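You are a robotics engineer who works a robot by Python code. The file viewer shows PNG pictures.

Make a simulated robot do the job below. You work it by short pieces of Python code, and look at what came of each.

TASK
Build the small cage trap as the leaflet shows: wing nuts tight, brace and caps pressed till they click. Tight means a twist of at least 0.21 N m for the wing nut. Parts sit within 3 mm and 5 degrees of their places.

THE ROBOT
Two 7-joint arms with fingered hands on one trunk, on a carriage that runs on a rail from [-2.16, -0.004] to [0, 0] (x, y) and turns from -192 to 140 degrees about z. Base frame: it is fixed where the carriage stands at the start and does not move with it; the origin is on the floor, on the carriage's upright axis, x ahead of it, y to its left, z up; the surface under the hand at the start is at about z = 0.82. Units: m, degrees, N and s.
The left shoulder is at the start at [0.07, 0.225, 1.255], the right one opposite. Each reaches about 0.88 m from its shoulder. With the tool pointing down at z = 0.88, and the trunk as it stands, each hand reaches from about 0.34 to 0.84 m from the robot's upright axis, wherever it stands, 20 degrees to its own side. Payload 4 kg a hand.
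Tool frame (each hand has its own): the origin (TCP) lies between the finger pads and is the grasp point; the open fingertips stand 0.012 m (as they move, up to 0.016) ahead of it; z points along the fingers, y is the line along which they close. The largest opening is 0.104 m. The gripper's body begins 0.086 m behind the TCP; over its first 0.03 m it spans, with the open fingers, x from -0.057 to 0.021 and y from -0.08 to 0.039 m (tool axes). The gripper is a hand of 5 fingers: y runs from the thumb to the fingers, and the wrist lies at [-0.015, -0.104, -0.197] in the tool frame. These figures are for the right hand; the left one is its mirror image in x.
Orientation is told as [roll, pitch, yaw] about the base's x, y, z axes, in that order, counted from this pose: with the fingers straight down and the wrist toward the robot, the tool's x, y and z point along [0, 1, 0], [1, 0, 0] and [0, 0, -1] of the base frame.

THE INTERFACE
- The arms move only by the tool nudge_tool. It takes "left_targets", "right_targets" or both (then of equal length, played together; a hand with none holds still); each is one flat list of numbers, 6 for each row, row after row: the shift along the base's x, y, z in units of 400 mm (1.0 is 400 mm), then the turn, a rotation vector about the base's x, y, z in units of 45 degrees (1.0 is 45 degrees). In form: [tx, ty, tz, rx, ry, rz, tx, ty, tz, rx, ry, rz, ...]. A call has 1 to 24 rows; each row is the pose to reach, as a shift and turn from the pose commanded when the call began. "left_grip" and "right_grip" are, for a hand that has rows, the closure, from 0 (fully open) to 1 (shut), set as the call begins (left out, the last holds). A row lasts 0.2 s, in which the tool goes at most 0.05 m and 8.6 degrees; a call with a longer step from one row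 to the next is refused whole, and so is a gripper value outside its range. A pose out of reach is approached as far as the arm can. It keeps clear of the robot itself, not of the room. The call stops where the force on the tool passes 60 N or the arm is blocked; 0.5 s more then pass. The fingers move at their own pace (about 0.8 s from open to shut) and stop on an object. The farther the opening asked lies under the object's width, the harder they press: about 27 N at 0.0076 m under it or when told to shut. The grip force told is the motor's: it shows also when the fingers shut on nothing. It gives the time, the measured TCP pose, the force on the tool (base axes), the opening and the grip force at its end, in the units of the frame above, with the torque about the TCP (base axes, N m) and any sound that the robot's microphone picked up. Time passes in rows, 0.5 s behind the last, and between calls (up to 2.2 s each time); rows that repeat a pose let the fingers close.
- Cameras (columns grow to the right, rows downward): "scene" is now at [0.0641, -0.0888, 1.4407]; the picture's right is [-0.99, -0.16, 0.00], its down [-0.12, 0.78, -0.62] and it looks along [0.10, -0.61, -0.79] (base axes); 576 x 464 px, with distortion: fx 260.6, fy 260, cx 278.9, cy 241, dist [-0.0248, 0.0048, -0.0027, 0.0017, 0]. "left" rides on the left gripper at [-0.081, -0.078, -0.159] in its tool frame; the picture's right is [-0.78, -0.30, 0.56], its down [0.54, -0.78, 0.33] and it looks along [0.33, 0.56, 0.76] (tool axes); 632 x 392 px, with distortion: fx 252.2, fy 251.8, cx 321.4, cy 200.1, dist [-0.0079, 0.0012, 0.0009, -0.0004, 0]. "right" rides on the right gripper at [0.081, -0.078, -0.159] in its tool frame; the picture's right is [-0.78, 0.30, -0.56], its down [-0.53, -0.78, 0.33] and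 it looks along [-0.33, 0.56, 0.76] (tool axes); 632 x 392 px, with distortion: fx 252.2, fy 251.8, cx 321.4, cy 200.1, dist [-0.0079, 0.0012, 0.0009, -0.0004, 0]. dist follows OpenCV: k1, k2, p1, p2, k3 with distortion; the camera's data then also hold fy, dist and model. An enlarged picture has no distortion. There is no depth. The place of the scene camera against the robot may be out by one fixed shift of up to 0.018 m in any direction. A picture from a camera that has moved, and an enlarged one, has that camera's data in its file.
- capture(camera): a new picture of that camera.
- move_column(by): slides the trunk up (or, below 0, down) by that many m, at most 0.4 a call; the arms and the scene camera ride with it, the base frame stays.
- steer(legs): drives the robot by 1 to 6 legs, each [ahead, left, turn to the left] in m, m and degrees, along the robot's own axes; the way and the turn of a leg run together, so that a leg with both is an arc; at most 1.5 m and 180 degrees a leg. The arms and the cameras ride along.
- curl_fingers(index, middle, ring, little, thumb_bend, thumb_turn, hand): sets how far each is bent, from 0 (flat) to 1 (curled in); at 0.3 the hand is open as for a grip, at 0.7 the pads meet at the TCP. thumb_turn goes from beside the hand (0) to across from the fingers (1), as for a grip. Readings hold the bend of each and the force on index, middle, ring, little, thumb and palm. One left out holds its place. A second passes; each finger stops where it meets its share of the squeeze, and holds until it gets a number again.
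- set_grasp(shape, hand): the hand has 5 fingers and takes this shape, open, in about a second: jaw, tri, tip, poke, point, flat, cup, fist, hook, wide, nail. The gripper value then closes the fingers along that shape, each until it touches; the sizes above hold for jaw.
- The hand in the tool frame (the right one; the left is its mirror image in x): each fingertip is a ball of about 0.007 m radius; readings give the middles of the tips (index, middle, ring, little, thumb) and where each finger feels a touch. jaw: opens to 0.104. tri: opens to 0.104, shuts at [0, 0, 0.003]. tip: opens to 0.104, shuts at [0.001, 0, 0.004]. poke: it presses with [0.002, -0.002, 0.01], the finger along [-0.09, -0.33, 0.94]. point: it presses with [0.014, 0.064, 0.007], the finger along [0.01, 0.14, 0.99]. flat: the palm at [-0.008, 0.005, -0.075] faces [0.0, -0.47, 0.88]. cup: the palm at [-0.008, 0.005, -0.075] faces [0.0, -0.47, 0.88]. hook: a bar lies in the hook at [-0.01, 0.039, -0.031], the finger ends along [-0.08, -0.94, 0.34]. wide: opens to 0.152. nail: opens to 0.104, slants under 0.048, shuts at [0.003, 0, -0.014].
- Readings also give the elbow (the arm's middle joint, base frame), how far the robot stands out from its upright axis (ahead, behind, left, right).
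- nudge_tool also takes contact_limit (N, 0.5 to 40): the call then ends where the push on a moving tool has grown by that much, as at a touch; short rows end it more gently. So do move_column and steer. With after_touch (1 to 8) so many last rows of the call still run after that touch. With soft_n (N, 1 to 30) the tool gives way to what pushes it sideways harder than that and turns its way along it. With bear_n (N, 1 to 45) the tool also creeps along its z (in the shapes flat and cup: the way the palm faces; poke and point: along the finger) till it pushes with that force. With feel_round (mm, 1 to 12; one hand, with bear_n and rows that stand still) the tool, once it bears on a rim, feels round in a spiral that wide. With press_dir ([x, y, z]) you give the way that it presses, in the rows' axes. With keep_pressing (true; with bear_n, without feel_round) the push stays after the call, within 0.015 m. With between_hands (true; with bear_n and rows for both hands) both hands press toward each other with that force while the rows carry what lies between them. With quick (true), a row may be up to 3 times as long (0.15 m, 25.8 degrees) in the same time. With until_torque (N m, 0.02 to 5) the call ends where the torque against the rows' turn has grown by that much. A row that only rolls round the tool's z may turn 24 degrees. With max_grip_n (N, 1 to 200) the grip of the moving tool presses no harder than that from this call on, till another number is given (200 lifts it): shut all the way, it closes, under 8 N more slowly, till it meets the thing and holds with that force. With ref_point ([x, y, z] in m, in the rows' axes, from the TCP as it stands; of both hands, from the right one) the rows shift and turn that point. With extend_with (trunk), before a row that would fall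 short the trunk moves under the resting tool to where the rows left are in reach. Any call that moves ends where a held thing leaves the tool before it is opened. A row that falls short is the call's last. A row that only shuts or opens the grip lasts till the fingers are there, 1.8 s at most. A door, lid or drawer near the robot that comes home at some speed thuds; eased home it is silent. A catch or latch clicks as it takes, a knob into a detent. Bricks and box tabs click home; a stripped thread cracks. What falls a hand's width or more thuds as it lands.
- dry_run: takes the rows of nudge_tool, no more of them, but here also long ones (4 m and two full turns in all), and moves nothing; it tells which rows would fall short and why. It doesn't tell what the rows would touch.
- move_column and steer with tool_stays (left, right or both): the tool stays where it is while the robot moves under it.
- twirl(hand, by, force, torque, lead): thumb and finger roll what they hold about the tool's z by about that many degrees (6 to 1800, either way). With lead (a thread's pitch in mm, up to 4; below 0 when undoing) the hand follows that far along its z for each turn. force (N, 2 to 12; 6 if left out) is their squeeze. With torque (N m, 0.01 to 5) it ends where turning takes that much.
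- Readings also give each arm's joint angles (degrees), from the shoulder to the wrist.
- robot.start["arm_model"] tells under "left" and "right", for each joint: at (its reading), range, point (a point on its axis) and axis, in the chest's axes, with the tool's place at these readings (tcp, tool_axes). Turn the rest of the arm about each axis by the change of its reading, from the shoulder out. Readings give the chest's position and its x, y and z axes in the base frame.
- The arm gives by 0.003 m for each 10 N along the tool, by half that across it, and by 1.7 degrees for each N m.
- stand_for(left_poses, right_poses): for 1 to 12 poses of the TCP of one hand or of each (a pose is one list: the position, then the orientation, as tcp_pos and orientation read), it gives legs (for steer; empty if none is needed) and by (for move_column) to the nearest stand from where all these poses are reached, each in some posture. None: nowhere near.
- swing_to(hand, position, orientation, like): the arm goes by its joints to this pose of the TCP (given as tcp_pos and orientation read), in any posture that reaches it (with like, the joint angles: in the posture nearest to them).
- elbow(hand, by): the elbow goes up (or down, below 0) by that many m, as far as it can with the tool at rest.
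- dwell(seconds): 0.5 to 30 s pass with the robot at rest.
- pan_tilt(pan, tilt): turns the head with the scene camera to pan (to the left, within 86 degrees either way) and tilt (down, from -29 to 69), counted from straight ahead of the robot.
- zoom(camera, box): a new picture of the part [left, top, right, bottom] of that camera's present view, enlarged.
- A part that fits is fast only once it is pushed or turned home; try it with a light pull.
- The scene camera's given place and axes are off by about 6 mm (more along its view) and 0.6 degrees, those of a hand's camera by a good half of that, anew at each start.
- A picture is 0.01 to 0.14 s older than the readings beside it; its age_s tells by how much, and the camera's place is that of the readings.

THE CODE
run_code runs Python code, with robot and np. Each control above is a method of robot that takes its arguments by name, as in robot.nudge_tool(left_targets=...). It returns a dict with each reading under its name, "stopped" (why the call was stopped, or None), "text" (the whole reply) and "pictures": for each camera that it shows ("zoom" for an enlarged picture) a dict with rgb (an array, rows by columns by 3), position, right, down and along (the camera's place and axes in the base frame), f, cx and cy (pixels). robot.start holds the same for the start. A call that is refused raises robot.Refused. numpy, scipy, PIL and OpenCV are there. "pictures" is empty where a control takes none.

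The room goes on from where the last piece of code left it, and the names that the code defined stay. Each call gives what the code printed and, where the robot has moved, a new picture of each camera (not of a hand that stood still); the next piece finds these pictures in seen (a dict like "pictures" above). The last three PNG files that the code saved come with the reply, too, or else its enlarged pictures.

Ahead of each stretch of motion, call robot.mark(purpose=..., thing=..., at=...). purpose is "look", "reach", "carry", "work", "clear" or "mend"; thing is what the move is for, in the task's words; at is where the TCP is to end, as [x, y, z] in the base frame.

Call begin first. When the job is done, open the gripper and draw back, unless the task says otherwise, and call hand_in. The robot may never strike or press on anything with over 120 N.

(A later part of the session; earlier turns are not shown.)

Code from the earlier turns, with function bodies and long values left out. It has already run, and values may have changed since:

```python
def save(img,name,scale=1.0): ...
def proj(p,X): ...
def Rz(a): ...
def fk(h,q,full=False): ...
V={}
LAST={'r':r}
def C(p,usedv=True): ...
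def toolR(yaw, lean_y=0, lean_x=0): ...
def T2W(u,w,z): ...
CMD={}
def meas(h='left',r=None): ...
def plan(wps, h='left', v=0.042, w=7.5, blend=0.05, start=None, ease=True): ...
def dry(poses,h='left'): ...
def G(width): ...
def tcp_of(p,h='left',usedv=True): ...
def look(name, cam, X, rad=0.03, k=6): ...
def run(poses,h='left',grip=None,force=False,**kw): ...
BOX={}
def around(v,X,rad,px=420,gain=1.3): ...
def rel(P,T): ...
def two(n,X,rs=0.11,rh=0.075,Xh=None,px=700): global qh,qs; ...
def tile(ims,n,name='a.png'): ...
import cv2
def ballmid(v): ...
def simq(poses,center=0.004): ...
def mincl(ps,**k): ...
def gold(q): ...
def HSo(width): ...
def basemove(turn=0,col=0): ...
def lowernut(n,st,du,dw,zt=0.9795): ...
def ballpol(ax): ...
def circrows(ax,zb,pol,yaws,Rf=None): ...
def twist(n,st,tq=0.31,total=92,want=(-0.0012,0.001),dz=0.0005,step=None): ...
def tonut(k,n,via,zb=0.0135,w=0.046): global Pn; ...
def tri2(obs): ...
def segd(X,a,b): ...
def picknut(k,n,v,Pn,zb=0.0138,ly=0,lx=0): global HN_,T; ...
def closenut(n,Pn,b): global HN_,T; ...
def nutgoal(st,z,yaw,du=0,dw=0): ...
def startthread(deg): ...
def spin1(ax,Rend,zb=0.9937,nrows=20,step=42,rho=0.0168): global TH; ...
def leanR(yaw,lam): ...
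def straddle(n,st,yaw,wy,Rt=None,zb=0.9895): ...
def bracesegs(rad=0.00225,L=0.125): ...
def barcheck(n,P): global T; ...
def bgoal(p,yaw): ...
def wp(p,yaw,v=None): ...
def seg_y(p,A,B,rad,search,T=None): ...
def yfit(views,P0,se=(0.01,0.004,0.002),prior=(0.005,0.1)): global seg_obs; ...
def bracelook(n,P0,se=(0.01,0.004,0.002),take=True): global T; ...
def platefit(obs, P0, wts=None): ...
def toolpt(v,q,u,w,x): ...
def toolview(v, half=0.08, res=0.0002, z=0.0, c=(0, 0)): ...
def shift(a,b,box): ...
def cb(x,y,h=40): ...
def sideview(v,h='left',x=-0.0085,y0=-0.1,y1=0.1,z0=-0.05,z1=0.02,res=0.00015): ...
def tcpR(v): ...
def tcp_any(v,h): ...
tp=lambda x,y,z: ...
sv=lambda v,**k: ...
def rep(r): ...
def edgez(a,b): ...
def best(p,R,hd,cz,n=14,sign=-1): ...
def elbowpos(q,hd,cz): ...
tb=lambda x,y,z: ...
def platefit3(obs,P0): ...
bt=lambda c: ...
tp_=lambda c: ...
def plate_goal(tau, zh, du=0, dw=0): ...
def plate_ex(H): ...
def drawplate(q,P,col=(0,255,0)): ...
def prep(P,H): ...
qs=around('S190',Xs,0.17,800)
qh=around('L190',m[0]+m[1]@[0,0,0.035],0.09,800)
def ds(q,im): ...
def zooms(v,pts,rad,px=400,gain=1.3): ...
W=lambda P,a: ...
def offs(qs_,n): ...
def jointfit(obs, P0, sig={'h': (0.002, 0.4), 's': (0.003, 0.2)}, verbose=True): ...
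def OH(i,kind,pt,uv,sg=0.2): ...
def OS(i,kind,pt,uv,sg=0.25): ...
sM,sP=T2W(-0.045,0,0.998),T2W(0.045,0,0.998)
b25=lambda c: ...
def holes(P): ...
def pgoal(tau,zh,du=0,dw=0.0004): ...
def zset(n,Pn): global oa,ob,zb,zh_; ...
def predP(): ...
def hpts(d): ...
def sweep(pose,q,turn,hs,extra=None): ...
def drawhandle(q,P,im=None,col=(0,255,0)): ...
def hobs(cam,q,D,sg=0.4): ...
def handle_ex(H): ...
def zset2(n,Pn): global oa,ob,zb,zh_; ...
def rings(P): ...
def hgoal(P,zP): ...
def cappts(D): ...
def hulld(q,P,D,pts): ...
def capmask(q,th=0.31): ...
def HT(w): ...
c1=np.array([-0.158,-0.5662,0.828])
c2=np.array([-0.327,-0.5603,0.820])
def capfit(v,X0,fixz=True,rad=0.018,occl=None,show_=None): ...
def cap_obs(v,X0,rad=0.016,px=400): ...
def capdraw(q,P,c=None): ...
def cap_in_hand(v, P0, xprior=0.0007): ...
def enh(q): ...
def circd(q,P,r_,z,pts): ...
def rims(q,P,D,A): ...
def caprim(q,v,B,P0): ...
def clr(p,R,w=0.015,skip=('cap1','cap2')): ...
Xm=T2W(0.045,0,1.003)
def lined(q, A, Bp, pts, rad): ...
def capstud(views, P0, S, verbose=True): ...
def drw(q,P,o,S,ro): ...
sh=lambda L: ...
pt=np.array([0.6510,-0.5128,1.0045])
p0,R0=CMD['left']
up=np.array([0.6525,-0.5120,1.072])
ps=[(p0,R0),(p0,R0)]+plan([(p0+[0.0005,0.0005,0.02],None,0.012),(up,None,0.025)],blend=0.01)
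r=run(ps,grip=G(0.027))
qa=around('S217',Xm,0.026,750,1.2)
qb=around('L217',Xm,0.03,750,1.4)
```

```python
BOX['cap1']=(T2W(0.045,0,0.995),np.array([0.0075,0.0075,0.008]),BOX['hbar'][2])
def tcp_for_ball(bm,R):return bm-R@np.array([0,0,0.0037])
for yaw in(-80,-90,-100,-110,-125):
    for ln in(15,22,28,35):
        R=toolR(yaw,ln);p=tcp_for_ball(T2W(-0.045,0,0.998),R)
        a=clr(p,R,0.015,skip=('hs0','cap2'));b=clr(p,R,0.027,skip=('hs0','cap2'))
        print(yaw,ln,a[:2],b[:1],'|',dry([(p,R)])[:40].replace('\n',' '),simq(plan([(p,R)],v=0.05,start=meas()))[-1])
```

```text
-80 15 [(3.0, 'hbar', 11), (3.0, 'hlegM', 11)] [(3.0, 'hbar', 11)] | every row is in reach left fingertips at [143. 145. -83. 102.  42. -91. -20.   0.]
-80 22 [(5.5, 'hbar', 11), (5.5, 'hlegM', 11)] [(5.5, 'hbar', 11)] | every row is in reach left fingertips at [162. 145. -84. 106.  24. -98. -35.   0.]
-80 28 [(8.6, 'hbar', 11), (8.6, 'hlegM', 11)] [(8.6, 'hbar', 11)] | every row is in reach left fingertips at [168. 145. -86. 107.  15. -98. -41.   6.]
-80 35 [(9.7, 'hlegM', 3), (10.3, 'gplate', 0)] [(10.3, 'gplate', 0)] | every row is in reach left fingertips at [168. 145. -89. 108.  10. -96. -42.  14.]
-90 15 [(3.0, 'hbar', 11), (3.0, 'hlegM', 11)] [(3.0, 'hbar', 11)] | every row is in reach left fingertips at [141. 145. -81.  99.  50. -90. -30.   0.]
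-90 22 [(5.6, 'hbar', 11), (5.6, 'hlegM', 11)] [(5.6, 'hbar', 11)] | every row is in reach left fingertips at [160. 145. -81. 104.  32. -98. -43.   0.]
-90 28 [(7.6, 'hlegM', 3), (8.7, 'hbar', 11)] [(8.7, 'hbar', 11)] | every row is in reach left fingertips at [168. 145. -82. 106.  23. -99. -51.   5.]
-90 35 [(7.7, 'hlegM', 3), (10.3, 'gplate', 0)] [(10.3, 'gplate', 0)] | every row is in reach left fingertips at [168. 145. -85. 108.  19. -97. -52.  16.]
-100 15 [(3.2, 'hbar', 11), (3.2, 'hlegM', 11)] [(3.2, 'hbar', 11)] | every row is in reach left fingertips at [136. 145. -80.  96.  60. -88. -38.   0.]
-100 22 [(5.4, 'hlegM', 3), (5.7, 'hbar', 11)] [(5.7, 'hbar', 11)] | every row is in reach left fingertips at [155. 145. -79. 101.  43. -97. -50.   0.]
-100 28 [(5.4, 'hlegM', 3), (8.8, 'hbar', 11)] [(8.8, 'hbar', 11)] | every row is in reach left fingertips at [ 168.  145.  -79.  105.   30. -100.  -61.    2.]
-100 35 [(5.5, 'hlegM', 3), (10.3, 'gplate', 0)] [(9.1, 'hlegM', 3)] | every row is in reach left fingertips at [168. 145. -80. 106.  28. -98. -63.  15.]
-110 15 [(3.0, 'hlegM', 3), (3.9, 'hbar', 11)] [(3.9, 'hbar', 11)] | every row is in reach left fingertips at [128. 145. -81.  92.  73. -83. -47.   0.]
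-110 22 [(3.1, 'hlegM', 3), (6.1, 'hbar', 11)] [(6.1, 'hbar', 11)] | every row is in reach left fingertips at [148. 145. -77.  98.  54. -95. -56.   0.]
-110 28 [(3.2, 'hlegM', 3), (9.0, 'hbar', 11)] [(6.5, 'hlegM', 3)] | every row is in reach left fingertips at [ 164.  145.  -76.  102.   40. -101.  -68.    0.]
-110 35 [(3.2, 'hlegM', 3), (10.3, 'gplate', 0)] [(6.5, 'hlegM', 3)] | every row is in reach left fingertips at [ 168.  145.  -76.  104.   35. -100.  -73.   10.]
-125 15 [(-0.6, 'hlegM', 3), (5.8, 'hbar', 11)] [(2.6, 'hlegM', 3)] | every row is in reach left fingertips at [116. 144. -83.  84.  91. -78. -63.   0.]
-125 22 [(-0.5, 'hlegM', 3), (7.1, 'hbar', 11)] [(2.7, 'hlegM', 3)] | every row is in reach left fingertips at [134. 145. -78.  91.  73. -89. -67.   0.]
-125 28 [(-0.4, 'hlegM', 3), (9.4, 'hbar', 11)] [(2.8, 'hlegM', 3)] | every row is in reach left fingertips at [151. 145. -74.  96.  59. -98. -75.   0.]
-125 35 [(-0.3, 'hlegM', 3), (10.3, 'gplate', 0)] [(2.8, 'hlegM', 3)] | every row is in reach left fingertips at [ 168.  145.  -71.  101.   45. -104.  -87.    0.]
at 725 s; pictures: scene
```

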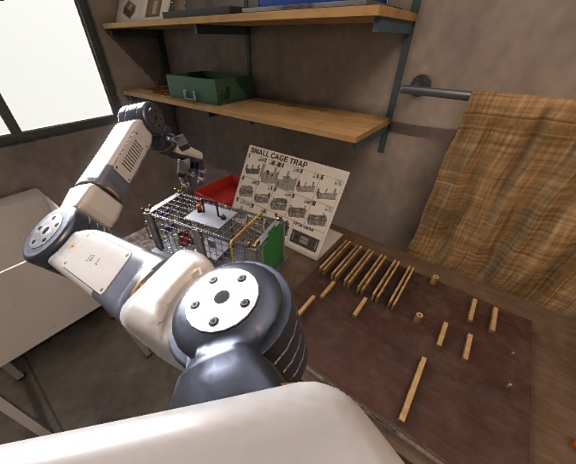

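```python
def simq2(poses,center=0.004):
    return simq(poses,center)
for yp in(-110,-125):
  for ln,yM in((24,-92),(26,-95)):
    Rg=toolR(yp,ln);pg=tcp_for_ball(np.array([c2[0],c2[1],0.8325]),Rg)
    hov=pg+[0,0,0.035]
    wps=[([0.33,-0.55,1.078],toolR(-92,10)),([-0.05,-0.56,1.0],toolR(-102,16)),(hov+[0.03,0,0.04],Rg),(hov,Rg,0.025)]
    ps=plan(wps,v=0.047,blend=0.05)
    RM=toolR(yM,ln);pM=tcp_for_ball(T2W(-0.045,0,0.998),RM)
    ps2=plan([(pg+[0,0,0.035],None,0.024),([-0.2,-0.56,0.96],Rg),([0.30,-0.55,1.07],toolR(-100,ln)),(pM+[-0.01,0,0.06],RM),(pM+[0,0,0.02],RM,0.025),(pM,RM,0.01)],v=0.047,blend=0.035,start=(pg,Rg))
    s=simq(ps+[(pg,Rg)]+ps2)
    print(yp,ln,yM,len(ps),len(ps2),'pick',s[len(ps)],'place',s[-1],'maxerr',s[:,7].max())
    print('   ',dry(ps+[(pg,Rg)]+ps2)[:60].replace('\n',' '),clr(pg,Rg,0.027,skip=('cap2',)),clr(pM,RM,0.015,skip=('hs0',)))
print(robot.start['arm_model']['left'])
```

```text
-110 24 -92 25 26 pick [  77.    9. -103.   67.   43.  -88.   80.    0.] place [165. 145. -80. 105.  29. -99. -50.   0.] maxerr 9.0
    every row is in reach left fingertips at the last pose, as n [(4.7, 'table', 0), (59.5, 'tray', 3), (102.3, 'peg2', 16)] [(6.6, 'hbar', 11), (6.6, 'hlegM', 11), (10.2, 'gplate', 0)]
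-110 26 -95 25 26 pick [  77.    8. -104.   66.   43.  -89.   79.    0.] place [ 168.  145.  -80.  105.   28. -100.  -55.    1.] maxerr 10.0
    left hand would fall short: row 19 (row 19: joint 4 at its e [(4.7, 'table', 0), (59.5, 'tray', 3), (104.5, 'peg2', 16)] [(6.5, 'hlegM', 3), (7.6, 'hbar', 11), (10.2, 'gplate', 0)]
-125 24 -92 25 26 pick [  76.   15. -102.   77.   37.  -82.   71.    0.] place [165. 145. -80. 105.  29. -99. -50.   0.] maxerr 11.0
    left hand would fall short: row 18, 19 (row 18: joint 4 at i [(4.7, 'table', 0), (53.9, 'tray', 4), (103.4, 'peg2', 15)] [(6.6, 'hbar', 11), (6.6, 'hlegM', 11), (10.2, 'gplate', 0)]
-125 26 -95 25 26 pick [  76.   14. -103.   75.   37.  -83.   71.    0.] place [ 168.  145.  -80.  105.   28. -100.  -55.    1.] maxerr 12.0
    left hand would fall short: row 18, 19 (row 18: joint 4 at i [(4.7, 'table', 0), (54.3, 'tray', 4), (104.1, 'peg2', 3)] [(6.5, 'hlegM', 3), (7.6, 'hbar', 11), (10.2, 'gplate', 0)]
{'at': [93.57, 13.32, -73.65, 83.96, 56.92, -93.24, 64.99], 'range': [[-66.0, 170.0], [-23.0, 147.0], [-147.0, 147.0], [2.0, 144.0], [-164.0, 164.0], [-115.0, 115.0], [-172.0, 172.0]], 'point': [[0.07, 0.155, 0.0], [0.07, 0.225, 0.0], [0.169, 0.2485, 0.0062], [0.4042, 0.2846, 0.0265], [0.4543, 0.1986, 0.0578], [0.5205, 0.0018, 0.1229], [0.5536, 0.0018, 0.079]], 'axis': [[0.0, -1.0, 0.0], [-0.0623, 0.0, 0.9981], [-0.9712, -0.2303, -0.0606], [0.1245, -0.2738, -0.9537], [-0.3042, 0.9043, -0.2994], [-0.7234, -0.4238, -0.545], [-0.6015, -0.0005, 0.7988]], 'slides': [False, False, False, False, False, False, False], 'tcp': [0.6249, -0.0132, -0.0744], 'tool_axes': [[-0.0012, 1.0, -0.0003], [1.0, 0.0012, -0.0003], [-0.0003, -0.0003, -1.0]]}
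at 725 s; pictures: scene
```

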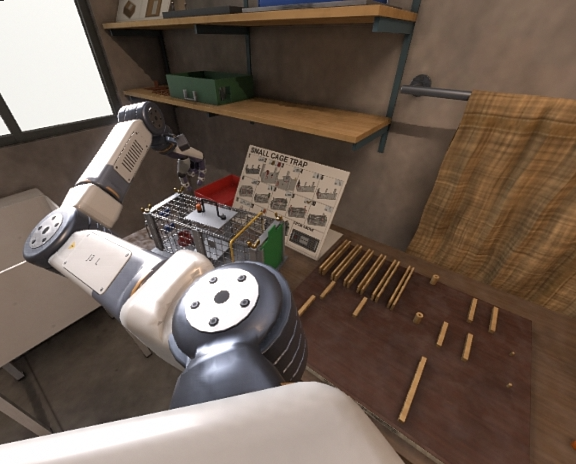

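```python
ln=26
Rg=toolR(-118,ln);pg=tcp_for_ball(np.array([c2[0],c2[1],0.8325]),Rg);hov=pg+[0,0,0.035]
wps=[([0.33,-0.55,1.076],toolR(-90,7)),([-0.02,-0.575,1.0],toolR(-100,12)),(hov+[0.03,0,0.035],Rg),(hov,Rg,0.025)]
ps=plan(wps,v=0.048,blend=0.06)
print(len(ps),max(np.linalg.norm(b[0]-a[0]) for a,b in zip(ps,ps[1:])),dry(ps)[:80]);print(simq(ps)[::2]);mincl(ps,hs=HSo(0.027),skip=('cap2',))
RM=toolR(-90,ln);pM=tcp_for_ball(T2W(-0.045,0,0.998),RM)
for turn in(15,25,35,45):
    Z=Rz(-turn);lift=(pg+[0.03,0,0.12],Rg)
    tr=lambda p,R:(Z@np.array(p),Z@R)
    ps2=plan([(*tr([0.33,-0.57,1.07],toolR(-95,ln)),),tr(pM+[-0.01,0,0.06],RM),tr(pM,RM)],v=0.047,start=lift)
    s=simq(ps+[(pg,Rg),lift]+ps2);print(turn,len(ps2),s[-1],s[:,7].max(),s[len(ps):,3].max())
```

```text
24 0.047168545446040745 every row is in reach
left fingertips at the last pose, as now bent (base frame)
[[ 104.  141.  -73.   79.   82.  -76.  -24.    0.]
 [ 106.  145.  -76.   98.   79.  -77.  -10.    0.]
 [ 106.  144.  -78.  114.   75.  -79.    6.    0.]
 [ 105.  139.  -80.  127.   71.  -81.   22.    0.]
 [ 101.  129.  -84.  136.   65.  -83.   40.    0.]
 [  97.  113.  -88.  141.   58.  -87.   59.    0.]
 [  92.   93.  -90.  139.   53.  -93.   74.    0.]
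 [  90.   73.  -92.  132.   50.  -97.   83.    0.]
 [  87.   54.  -96.  122.   47.  -99.   85.    0.]
 [  86.   37.  -99.  107.   45.  -98.   83.    0.]
 [  84.   21. -101.   89.   44.  -94.   76.    0.]
 [  81.   14. -102.   77.   42.  -90.   74.    0.]]
clear mm: [(31.6, 'hbar', 'itip', 1), (31.6, 'hlegM', 'itip', 2), (32.6, 'hlegP', 'itip', 0), (40.8, 'table', 'itip', 23)] | rows 24 ik err 0.0000 q_end [  80.   12. -102.   75.   42.  -89.   74.]
15 18 [ 99. 127. -97. 110.  55. -58.   7.   0.] 0.0 131.0
25 16 [ 96. 111. -98. 109.  53. -58.  15.   0.] 0.0 125.0
35 14 [ 92.  94. -96. 105.  52. -58.  19.   0.] 0.0 118.0
45 12 [ 90.  77. -94. 100.  52. -59.  21.   0.] 0.0 110.0
at 725 s; pictures: scene
```

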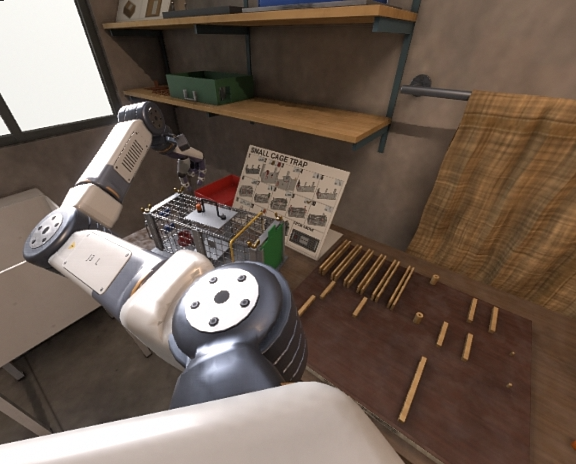

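```python
hov=pg+[0,0,0.022]
wps=[([0.33,-0.55,1.074],toolR(-90,7)),([-0.02,-0.575,0.995],toolR(-100,12)),(hov+[0.035,0,0.04],Rg),(hov,Rg,0.028)]
ps=plan(wps,v=0.0485,blend=0.06)
st=max(np.linalg.norm(b[0]-a[0]) for a,b in zip(ps,ps[1:]));print(len(ps),st)
c=mincl(ps,hs=HSo(0.027),skip=('cap2',))
if len(ps)<=24 and st<0.0498 and c>15:
    robot.mark(purpose='reach',thing='cap',at=[float(x) for x in pg])
    r=run(ps);rep(r)
    look('L218','left',c2+[0,0,0.012],0.04,4);look('S218','scene',c2+[0,0,0.012],0.05,6)
    Xc,im=capfit('L218',c2.copy());print(np.round(Xc,4),np.round((ballmid('L218')-Xc)*1000,1))
    tile([around('L218',c2+[0,0,0.015],0.04,700)['rgb'],im,around('S218',c2+[0,0,0.015],0.05,500)['rgb']],3,'a.png')
```

```text
24 0.047224525576337835
clear mm: [(27.8, 'table', 'itip', 23), (31.2, 'hbar', 'itip', 2), (31.2, 'hlegM', 'itip', 2), (32.5, 'hlegP', 'itip', 0)] | rows 24 ik err 0.0000 q_end [  79.   12. -102.   73.   41.  -88.   74.]
t 730.3 stop: None | p [-0.3261, -0.5584, 0.859] o [25.9, 0.0, -117.5] F [-1.4, 0.3, 0.3] T [-0.02, -0.01, 0.0] w 0.0278 gf 0.0 ff [0.1, 0.0, 0.1, 0.1, 0.0, 0.0] q [81.1, 11.7, -105.7, 74.1, 44.3, -87.0, 75.9] cz 1.2065 | left joints allow a turn about the tool's z of: [120.0, -60.0]
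   meas-cmd mm [2.3 1.1 1.2] deg [0.05 0.09 0.5 ]
  tips [[19.8, 3.9], [-4.4, -47.2], [-7.0, -55.9], [-22.5, 2.9]] touch [None, None, None, None, None]
Traceback (most recent call last):
  File "code391", line 9, in <module>
    look('L218','left',c2+[0,0,0.012],0.04,4);look('S218','scene',c2+[0,0,0.012],0.05,6)
    ~~~~^^^^^^^^^^^^^^^^^^^^^^^^^^^^^^^^^^^^^
  File "code25", line 7, in look
    return mosaic(name,cam,box,k)
  File "code40", line 4, in mosaic
    p=_mos0(*a,**k);save(np.zeros((4,4,3)),'_.png');return p
  File "code12", line 16, in mosaic
    T=[Z(cam,[int(round(x)),int(round(y)),int(round(x+tw)),int(round(y+th))]) for y in ys for x in xs]
       ~^^^^^^^^^^^^^^^^^^^^^^^^^^^^^^^^^^^^^^^^^^^^^^^^^^^^^^^^^^^^^^^^^^^^^
TypeError: 'numpy.ndarray' object is not callable
at 730 s; pictures: scene, left
```

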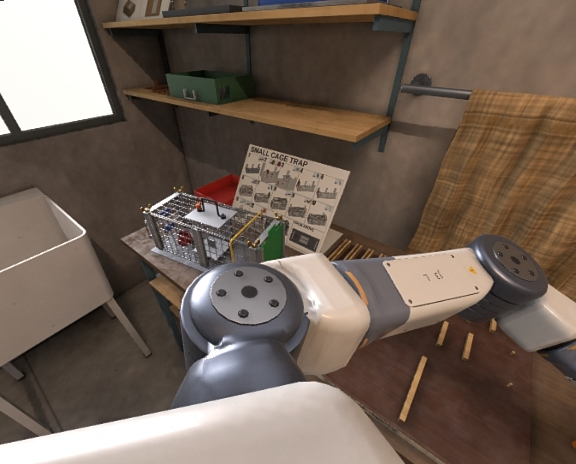

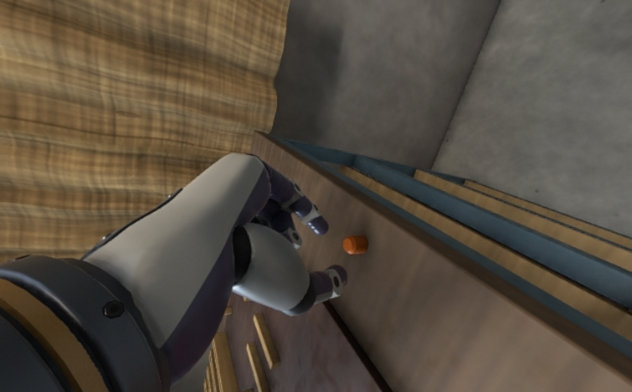

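```python
def Z(cam,box,name=None,scale=1.0):
    r=robot.zoom(camera=cam,box=list(box))
    p=r['pictures']['zoom']
    if name: save(p['rgb'],name,scale)
    return p
look('L218','left',c2+[0,0,0.012],0.045,4)
Xc,im=capfit('L218',c2.copy());print(np.round(Xc,4),np.round((ballmid('L218')-Xc)*1000,1))
Xf,im2=capfit('L218',c2.copy(),fixz=False);print('free z',np.round(Xf,4),np.round((ballmid('L218')-Xf)*1000,1))
tile([around('L218',c2+[0,0,0.02],0.04,700)['rgb'],im,im2],3,'a.png')
d=c2-C('L218')['position'];print(np.round(d/np.linalg.norm(d),3),np.round(meas()[1],3))
```

```text
[-0.3286 -0.5596  0.82  ] [ 2.8  2.3 35.4]
free z [-0.3277 -0.5609  0.8186] [ 1.9  3.6 36.8]
[ 0.411 -0.624 -0.664] [[ 0.798 -0.462  0.387]
 [-0.415 -0.887 -0.202]
 [ 0.437  0.    -0.9  ]]
at 730 s; pictures: a.png
```

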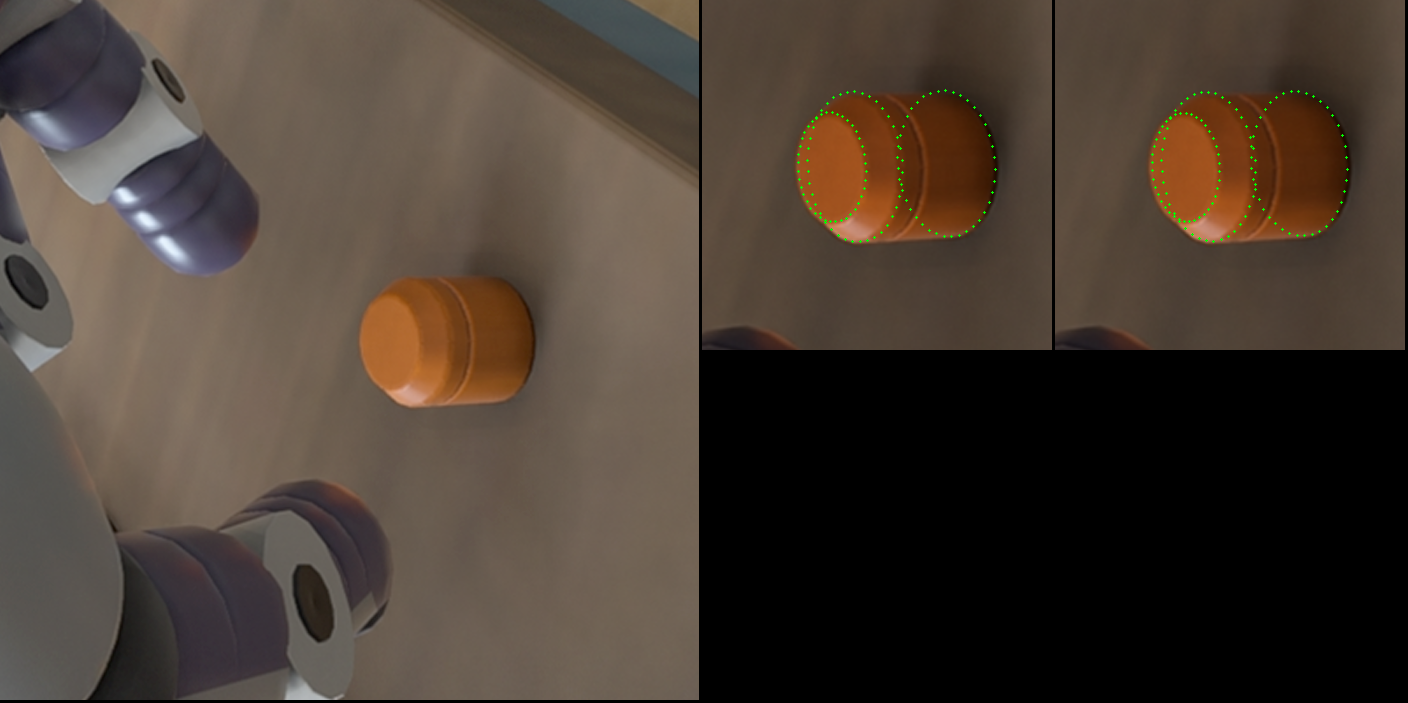

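```python
p0,R0=CMD['left'];d=np.array([-0.0025,-0.0027,-0.0255])
ps=plan([(p0+d*[1,1,0.5],None),(p0+d,None)],v=0.009,blend=0.004)
r=run(ps,contact_limit=3);rep(r)
look('L219','left',c2+[0,0,0.012],0.04,4)
Xc,im=capfit('L219',Xc.copy());print(np.round(Xc,4),np.round((ballmid('L219')-Xc)*1000,1))
Xf,im2=capfit('L219',Xc.copy(),fixz=False);print('free z',np.round(Xf,4),np.round((ballmid('L219')-Xf)*1000,1))
qb=around('L219',Xc+[0,0,0.009],0.028,750)
tile([qb['rgb'],im,im2],3,'a.png')
```

```text
t 731.8 stop: None | p [-0.3278, -0.5614, 0.8326] o [25.9, -0.1, -117.5] F [-0.6, -0.4, 2.2] T [-0.02, 0.03, 0.01] w 0.0281 gf 0.0 ff [1.5, 0.0, 0.0, 0.0, 0.2, 0.0] q [78.3, 10.6, -106.3, 70.4, 42.4, -84.5, 76.0] cz 1.2065 | left joints allow a turn about the tool's z of: [110.0, -60.0]
   meas-cmd mm [3.1 0.8 0.3] deg [-0.04  0.14  0.5 ]
  tips [[19.8, 3.9], [-4.4, -47.2], [-7.0, -55.9], [-22.5, 2.9]] touch [[22.8, 11.7], None, None, None, None]
[-0.3271 -0.5601  0.82  ] [ 1.3 -1.9  9. ]
free z [-0.3252 -0.5629  0.8175] [-0.6  0.9 11.5]
at 732 s; pictures: scene, left, a.png
```

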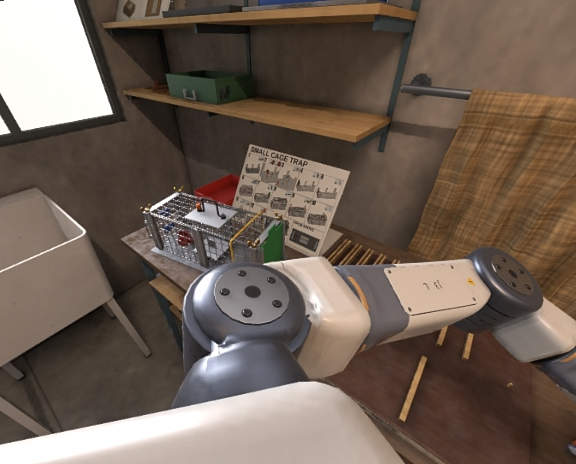

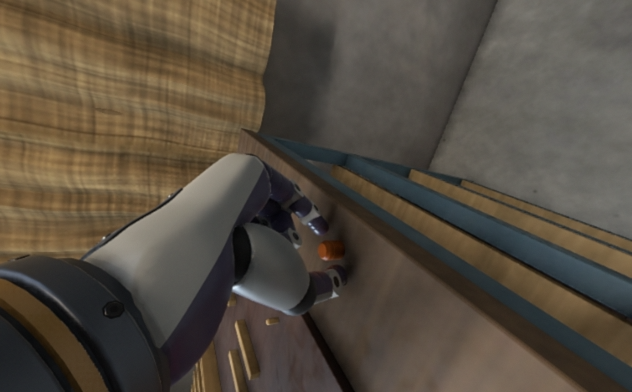

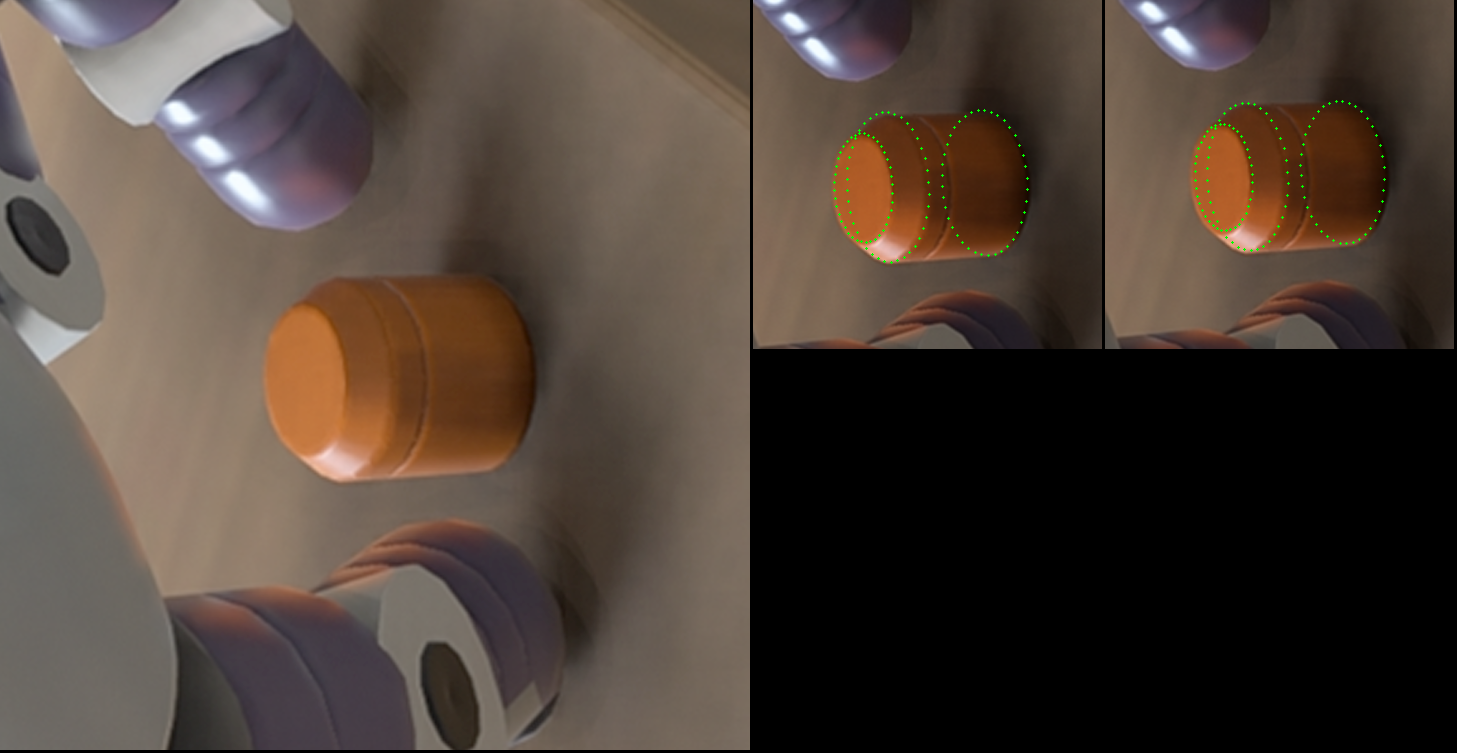

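```python
t,R=tcp_of('L219');f=np.array(r['left_fingertips']);print(r['left_touch'][0],t+R@np.array(r['left_touch'][0]),meas()[0],t)
def drawballs(q,v,im=None):
    t,R=tcp_of(v);f=np.array(V[v]['rd']['left_fingertips']);im=q['rgb'].copy() if im is None else im;cs=[]
    for i in(0,4):
        X=t+R@f[i];c=proj(q,X)[0];rr=0.007*q['f']/np.linalg.norm(X-q['position'])
        cs.append(c);dirv=(X-q['position']);dirv/=np.linalg.norm(dirv);e1=np.cross(dirv,[0,0,1]);e1/=np.linalg.norm(e1);e2=np.cross(dirv,e1)
        for a in np.linspace(0,6.28,40):
            p=proj(q,X+0.007*(np.cos(a)*e1+np.sin(a)*e2))[0];cv2.circle(im,(int(p[0]),int(p[1])),1,(255,255,0),-1)
    cv2.line(im,tuple(int(x) for x in cs[0]),tuple(int(x) for x in cs[1]),(255,255,0),1);return im
im=drawballs(qb,'L219',capdraw(qb,(Xc,np.eye(3))))
for z in(0,0.005,0.009,0.012,0.015):
    p=proj(qb,Xc+[0,0,z])[0];cv2.circle(im,(int(p[0]),int(p[1])),3,(255,0,0),-1)
q0=around('L210',c1+[0,0,0.009],0.028,750)
X1=np.array([-0.158,-0.5662,0.828])
tile([im,drawballs(q0,'L210',capdraw(q0,(X1,np.eye(3))))],2,'a.png')
```

```text
[-0.0029, 0.0228, 0.0117] [-0.336  -0.5839  0.8203] [-0.3278 -0.5614  0.8326] [-0.3276 -0.5626  0.8321]
at 732 s; pictures: a.png
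```

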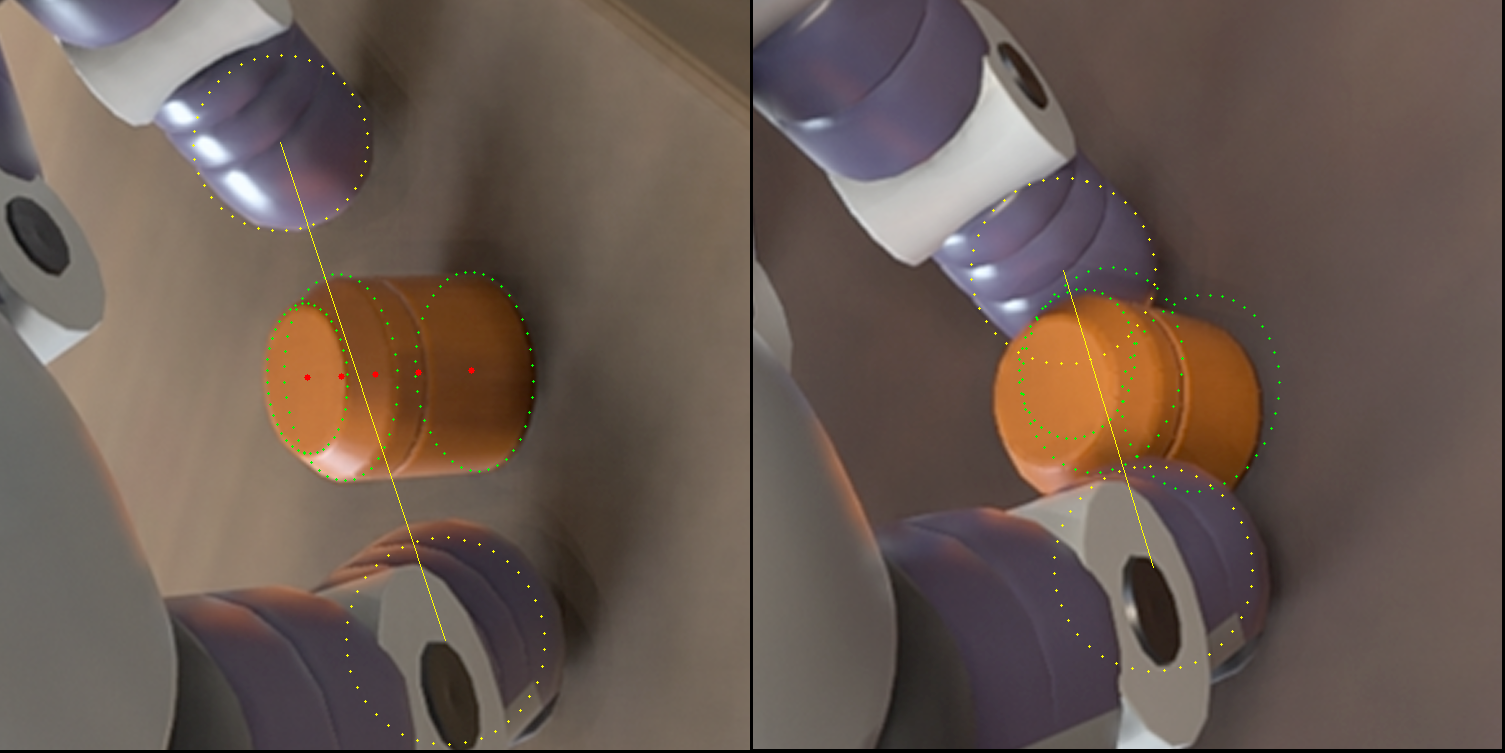

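```python
p0,R0=CMD['left'];p1=p0+[-0.0014,0.0009,0.0012]
r=run([(p1,R0)]*4,grip=1.0,max_grip_n=5);rep(r)
look('L220','left',Xc+[0,0,0.012],0.035,4)
qb=around('L220',Xc+[0,0,0.009],0.022,750)
tile([qb['rgb'],drawballs(qb,'L220',capdraw(qb,(Xc,np.eye(3))))],2,'a.png');print(np.round((ballmid('L220')-Xc)*1000,1))
```

```text
t 733.0 stop: None | p [-0.3286, -0.5618, 0.8324] o [25.9, 0.0, -117.5] F [0.0, -0.4, 0.9] T [0.0, -0.01, 0.03] w 0.0103 gf 2.9 ff [5.1, 0.1, 0.0, 0.1, 4.0, 0.0] q [78.3, 10.4, -106.2, 70.1, 42.4, -84.5, 75.9] cz 1.2065 | left joints allow a turn about the tool's z of: [110.0, -60.0]
   meas-cmd mm [ 3.7 -0.5 -1.1] deg [0.05 0.09 0.5 ]
  tips [[11.5, 3.2], [-3.8, -49.0], [-7.1, -58.0], [-13.9, 2.6]] touch [[8.1, 5.1], None, None, None, [-8.1, 2.9]]
[-0.6 -0.3  9.6]
at 733 s; pictures: scene, left, a.png
```

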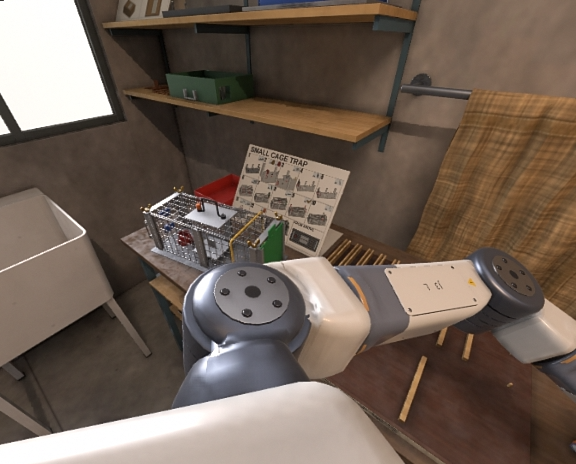

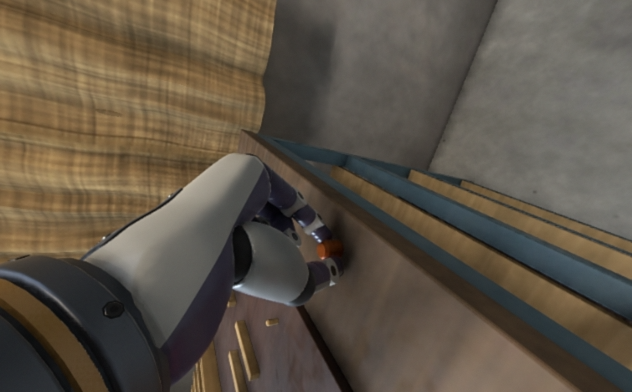

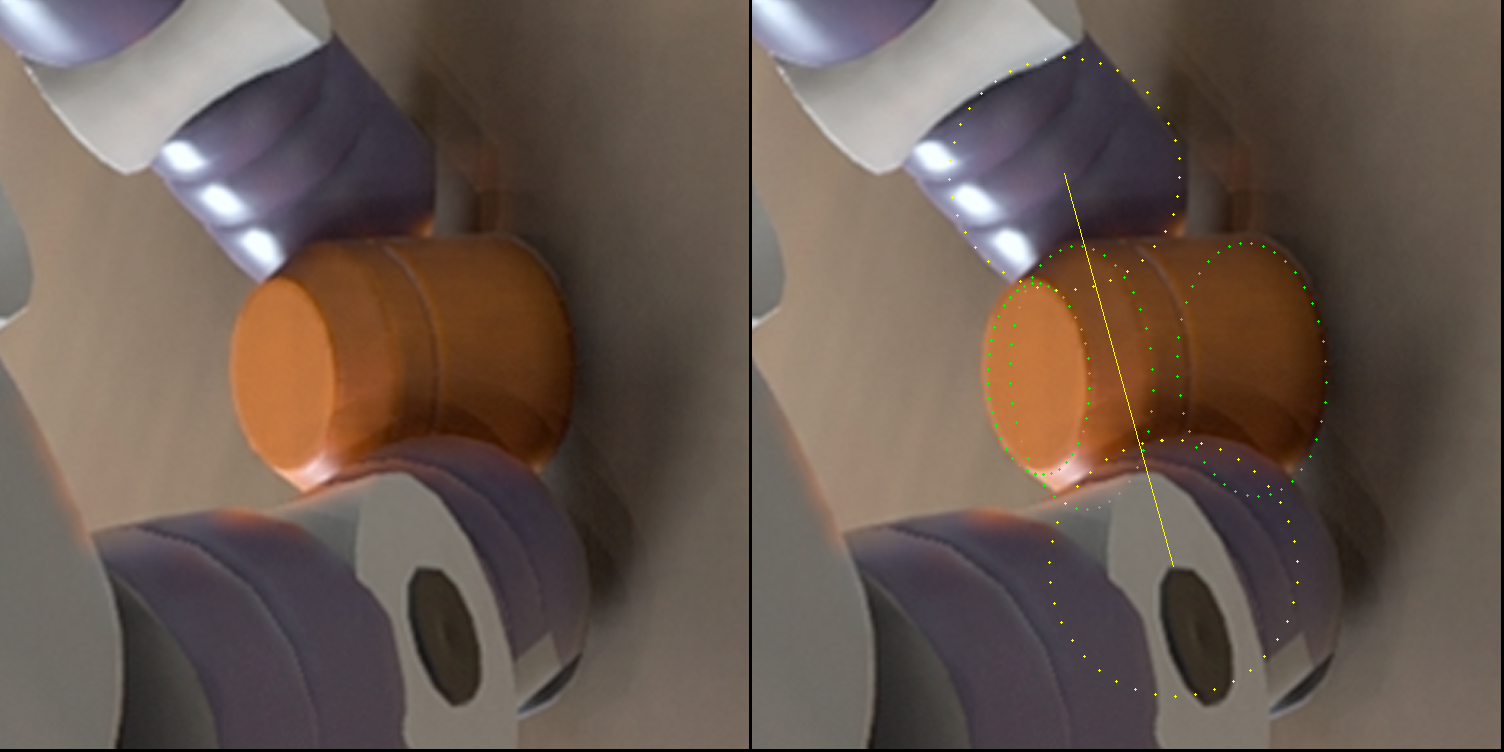

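```python
T=meas();tq=tcp_of('L220');Hm=rel((Xc,np.eye(3)),tq);print(np.round(Hm[0]*1000,1))
cam=C('S217')['position'];Q=np.array(r['chest axes']).T;cc=np.array(r['chest position'])
p0,R0=CMD['left'];lift=(np.array([-0.27,-0.56,0.96]),R0)
psl=plan([(p0+[0,0,0.035],None,0.016),lift],v=0.04,blend=0.03)
RM=toolR(-90,26);pM=T2W(-0.045,0,0.988)-RM@Hm[0]
def segd(a,b,c,d):
    t=np.linspace(0,1,60)[:,None];A=a+(b-a)*t;B=c+(d-c)*t;return np.linalg.norm(A[:,None]-B[None],axis=2).min()
for turn in(8,12,16,20,30,40):
    Zr=Rz(-turn);tr=lambda p,R:(Zr@np.array(p),Zr@R)
    ps2=plan([tr([0.33,-0.57,1.07],toolR(-95,26)),tr(pM+[-0.01,0,0.06],RM),tr(pM,RM)],v=0.047,start=lift)
    s=simq(psl+ps2);J=fk('left',s[-1,:7],True)[2]@Q.T+cc;tg=Zr@sM
    print(turn,s[-1],s[:,7].max(),s[:,3].max(),'sight to upper arm %.3f forearm %.3f'%(segd(cam,tg,J[1],J[3]),segd(cam,tg,J[3],J[5])))
q=np.array(V['L215']['rd']['left_joint angles']);J=fk('left',q,True)[2]@Q.T+cc;print('ref',segd(cam,sP,J[1],J[3]),segd(cam,sP,J[3],J[5]))
mincl(psl[1:],hs=HSo(0.015),skip=('cap2',));print(dry(psl)[:40])
```

```text
[-4.3 -1.8 11.7]
8 [103. 138. -95. 109.  56. -60.  -0.   0.] 0.0 136.0 sight to upper arm 0.107 forearm 0.100
12 [102. 132. -97. 109.  55. -59.   3.   0.] 0.0 133.0 sight to upper arm 0.110 forearm 0.099
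16 [101. 125. -98. 109.  54. -59.   7.   0.] 0.0 130.0 sight to upper arm 0.114 forearm 0.098
20 [ 99. 119. -98. 109.  54. -59.  10.   0.] 0.0 128.0 sight to upper arm 0.119 forearm 0.100
30 [ 96. 102. -99. 107.  53. -58.  17.   0.] 0.0 121.0 sight to upper arm 0.136 forearm 0.093
40 [ 93.  85. -97. 102.  53. -58.  20.   0.] 0.0 113.0 sight to upper arm 0.156 forearm 0.095
ref 0.10845965291554498 0.13582792365159846
clear mm: [(22.1, 'table', 'itip', 0), (67.0, 'tray', 'ttip', 0), (105.7, 'peg2', 'ttip', 2), (150.0, 'peg1', 'lpip', 0)] | rows 6 ik err 0.0000 q_end [  90.   24. -101.   94.   49.  -97.   74.]
every row is in reach
left fingertips at
at 733 s; pictures: scene
```

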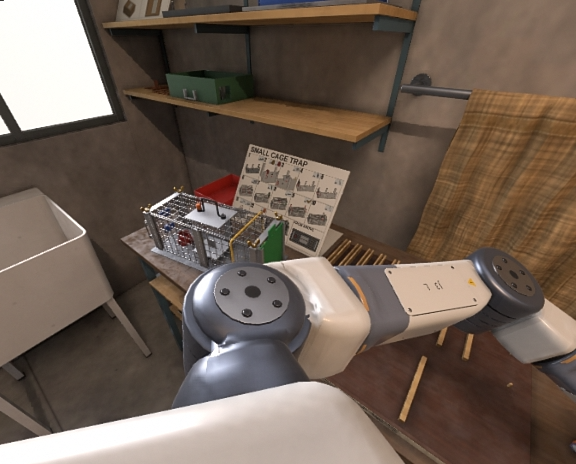

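```python
robot.mark(purpose='carry',thing='cap',at=[float(x) for x in pM])
r=run(psl);rep(r)
if r['stopped'] is None and r['left_gripper_width']>0.004 and r['left_finger forces'][0]>3:
    basemove(turn=20);r=LAST['r'];rep(r)
    P=predP();look('L221','left',P[0]+[0,0,0.008],0.035,4)
    qb=around('L221',P[0]+[0,0,0.009],0.022,750);tq=tcp_of('L221');Pv=(tq[0]+tq[1]@Hm[0],tq[1]@Hm[1])
    tile([qb['rgb'],drawballs(qb,'L221',capdraw(qb,Pv))],2,'a.png')
```

```text
t 735.1 stop: None | p [-0.2669, -0.5593, 0.9607] o [25.7, 0.1, -117.6] F [-0.1, -0.2, -0.2] T [0.0, 0.01, -0.04] w 0.0064 gf 3.1 ff [3.5, 0.0, 0.0, 0.1, 3.6, 0.1] q [90.6, 24.4, -101.5, 94.6, 49.3, -96.7, 75.2] cz 1.2089 | left joints allow a turn about the tool's z of: [150.0, -100.0]
   meas-cmd mm [3.1 0.7 0.7] deg [0.23 0.22 0.4 ]
  tips [[12.0, 5.3], [-3.5, -54.2], [-6.3, -62.2], [-13.9, 2.6]] touch [[7.1, 4.7], None, None, None, [-7.6, 2.7]]
t 736.7 stop: None | p [-0.0629, -0.6152, 0.9621] o [25.9, 0.1, -97.9] F [0.1, 0.2, -0.4] T [-0.02, -0.01, -0.01] w 0.0084 gf 3.1 ff [3.6, 0.0, 0.0, 0.1, 3.6, 0.1] q [90.5, 24.3, -101.5, 94.5, 49.3, -96.7, 75.2] cz 1.2084 | 
[0.0005, 0.0023, -110.0] [0.0001, -0.0, 1.2084]
  tips [[11.1, 4.8], [-2.6, -53.3], [-6.2, -60.8], [-15.0, 2.6]] touch [[5.5, 4.3], None, None, None, [-8.3, 2.5]]
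at 737 s; pictures: scene, right, left, a.png
```

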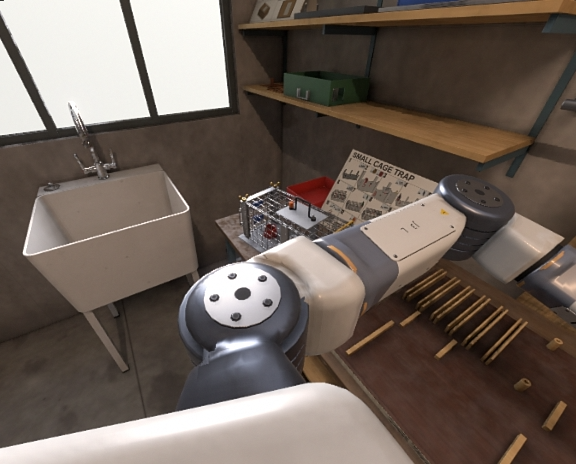

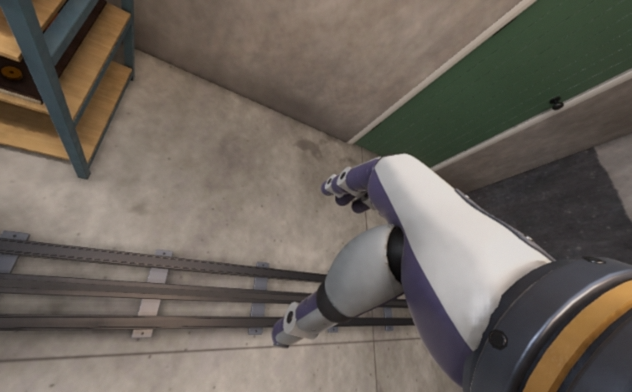

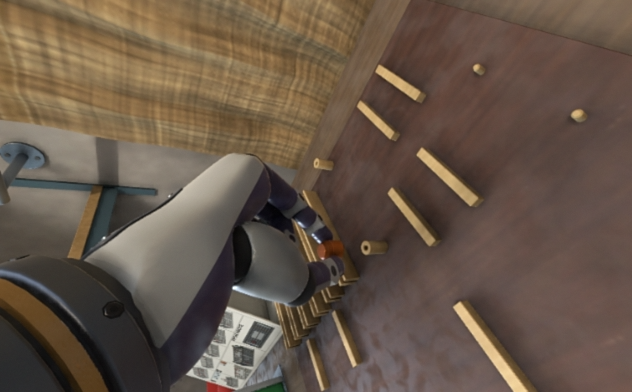

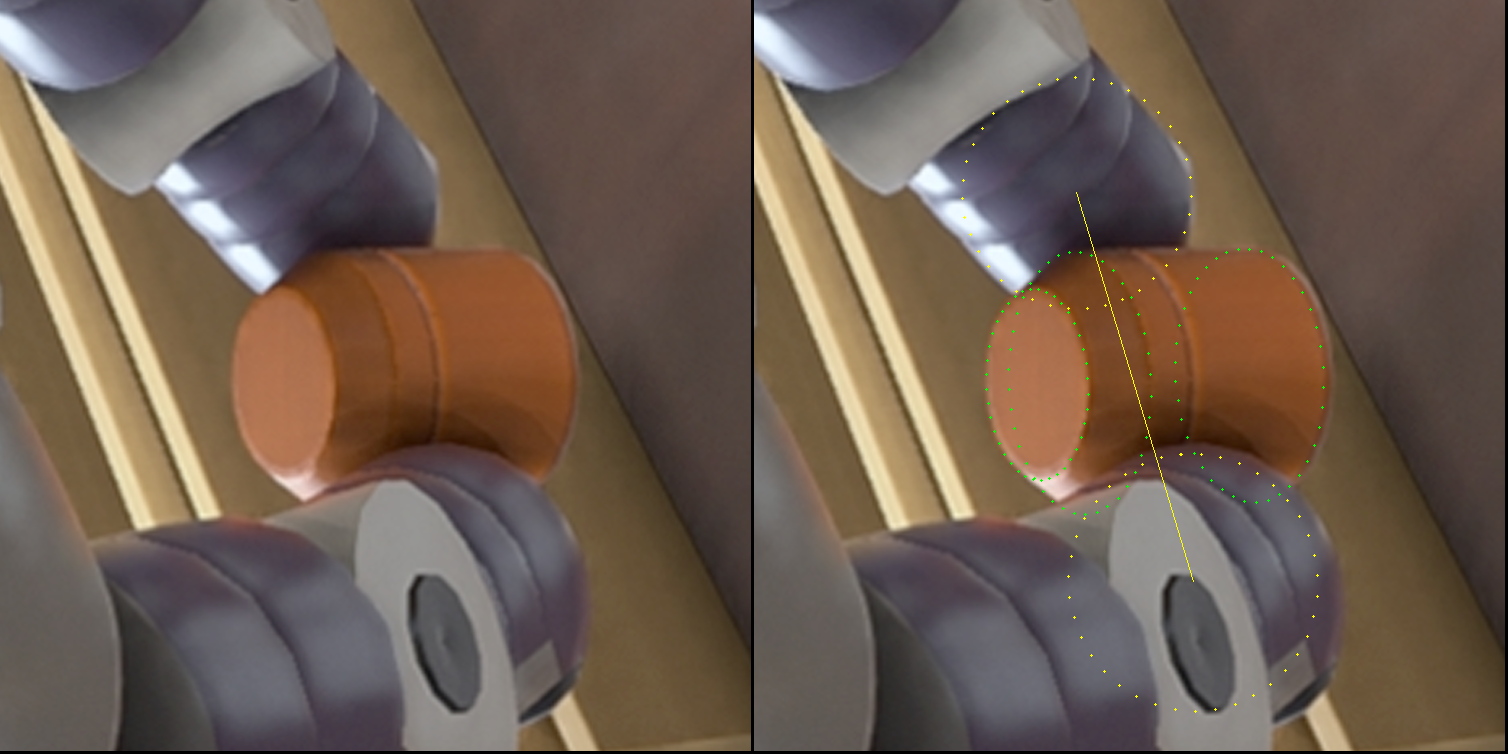

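```python
RM=toolR(-89,26);pMh=T2W(-0.046,0,1.008)-RM@Hm[0]
wps=[([0.30,-0.575,1.052],toolR(-93,26)),(pMh+[-0.035,-0.005,0.028],RM),(pMh,RM,0.022)]
ps=plan(wps,v=0.046,blend=0.04)
ex=np.array([[*(Hm[0]+Hm[1]@[0,0,0.0075]),0.0095]])
print(len(ps),np.round(pMh,4));c=mincl(ps,extra=ex,hs=HSo(0.015),skip=('cap2',),top=5)
print([clr(p,R,0.015,skip=('cap2',))[0] for p,R in ps[-8:]]);print(dry(ps)[:30])
if c>3:
    robot.mark(purpose='carry',thing='cap',at=[float(x) for x in pM])
    r=run(ps);rep(r)
    Xm=T2W(-0.045,0,1.003)
    two('222',Xm,0.07,0.05)
    qa=around('S222',Xm,0.026,750,1.2);qb=around('L222',Xm,0.024,750,1.4)
    tile([qa['rgb'],qb['rgb'],qs['rgb'],qh['rgb']],2,'a.png');print(qa['rgb'].shape,np.round((predP()[0]-sM)*1000,1))
```

```text
17 [ 0.5614 -0.532   1.0204]
clear mm: [(5.5, 'hlegM', 'part', 16), (8.0, 'hs0', 'part', 16), (8.8, 'hbar', 'part', 16), (26.0, 'gplate', 'part', 16), (29.0, 'roofp', 'part', 16)] | rows 17 ik err 0.0000 q_end [ 98. 119. -95. 110.  55. -62.  10.]
[(64.2, 'tabp', 3), (42.4, 'tabp', 3), (48.0, 'tabp', 0), (56.3, 'bracep', 0), (51.4, 'hbar', 3), (25.4, 'hbar', 3), (13.4, 'hlegM', 3), (7.4, 'hlegM', 3)]
every row is in reach
left fin
t 741.3 stop: None | p [0.5604, -0.5311, 1.019] o [26.1, -0.1, -88.9] F [-0.9, 0.3, 0.2] T [0.0, -0.01, 0.0] w 0.0084 gf 2.7 ff [3.5, 0.0, 0.1, 0.0, 3.5, 0.1] q [104.1, 119.2, -98.2, 109.8, 53.7, -63.9, 8.7] cz 1.2081 | left joints allow a turn about the tool's z of: [130.0, -90.0]
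   meas-cmd mm [-1.   0.9 -1.4] deg [-0.1 -0.1  0.1]
  tips [[10.6, 4.0], [-3.5, -54.0], [-6.2, -60.8], [-13.6, 3.2]] touch [[6.5, 4.0], None, None, None, [-7.9, 3.3]]
(746, 746, 3) [-2.   0.7  8.6]
at 741 s; pictures: scene, left, a.png
```

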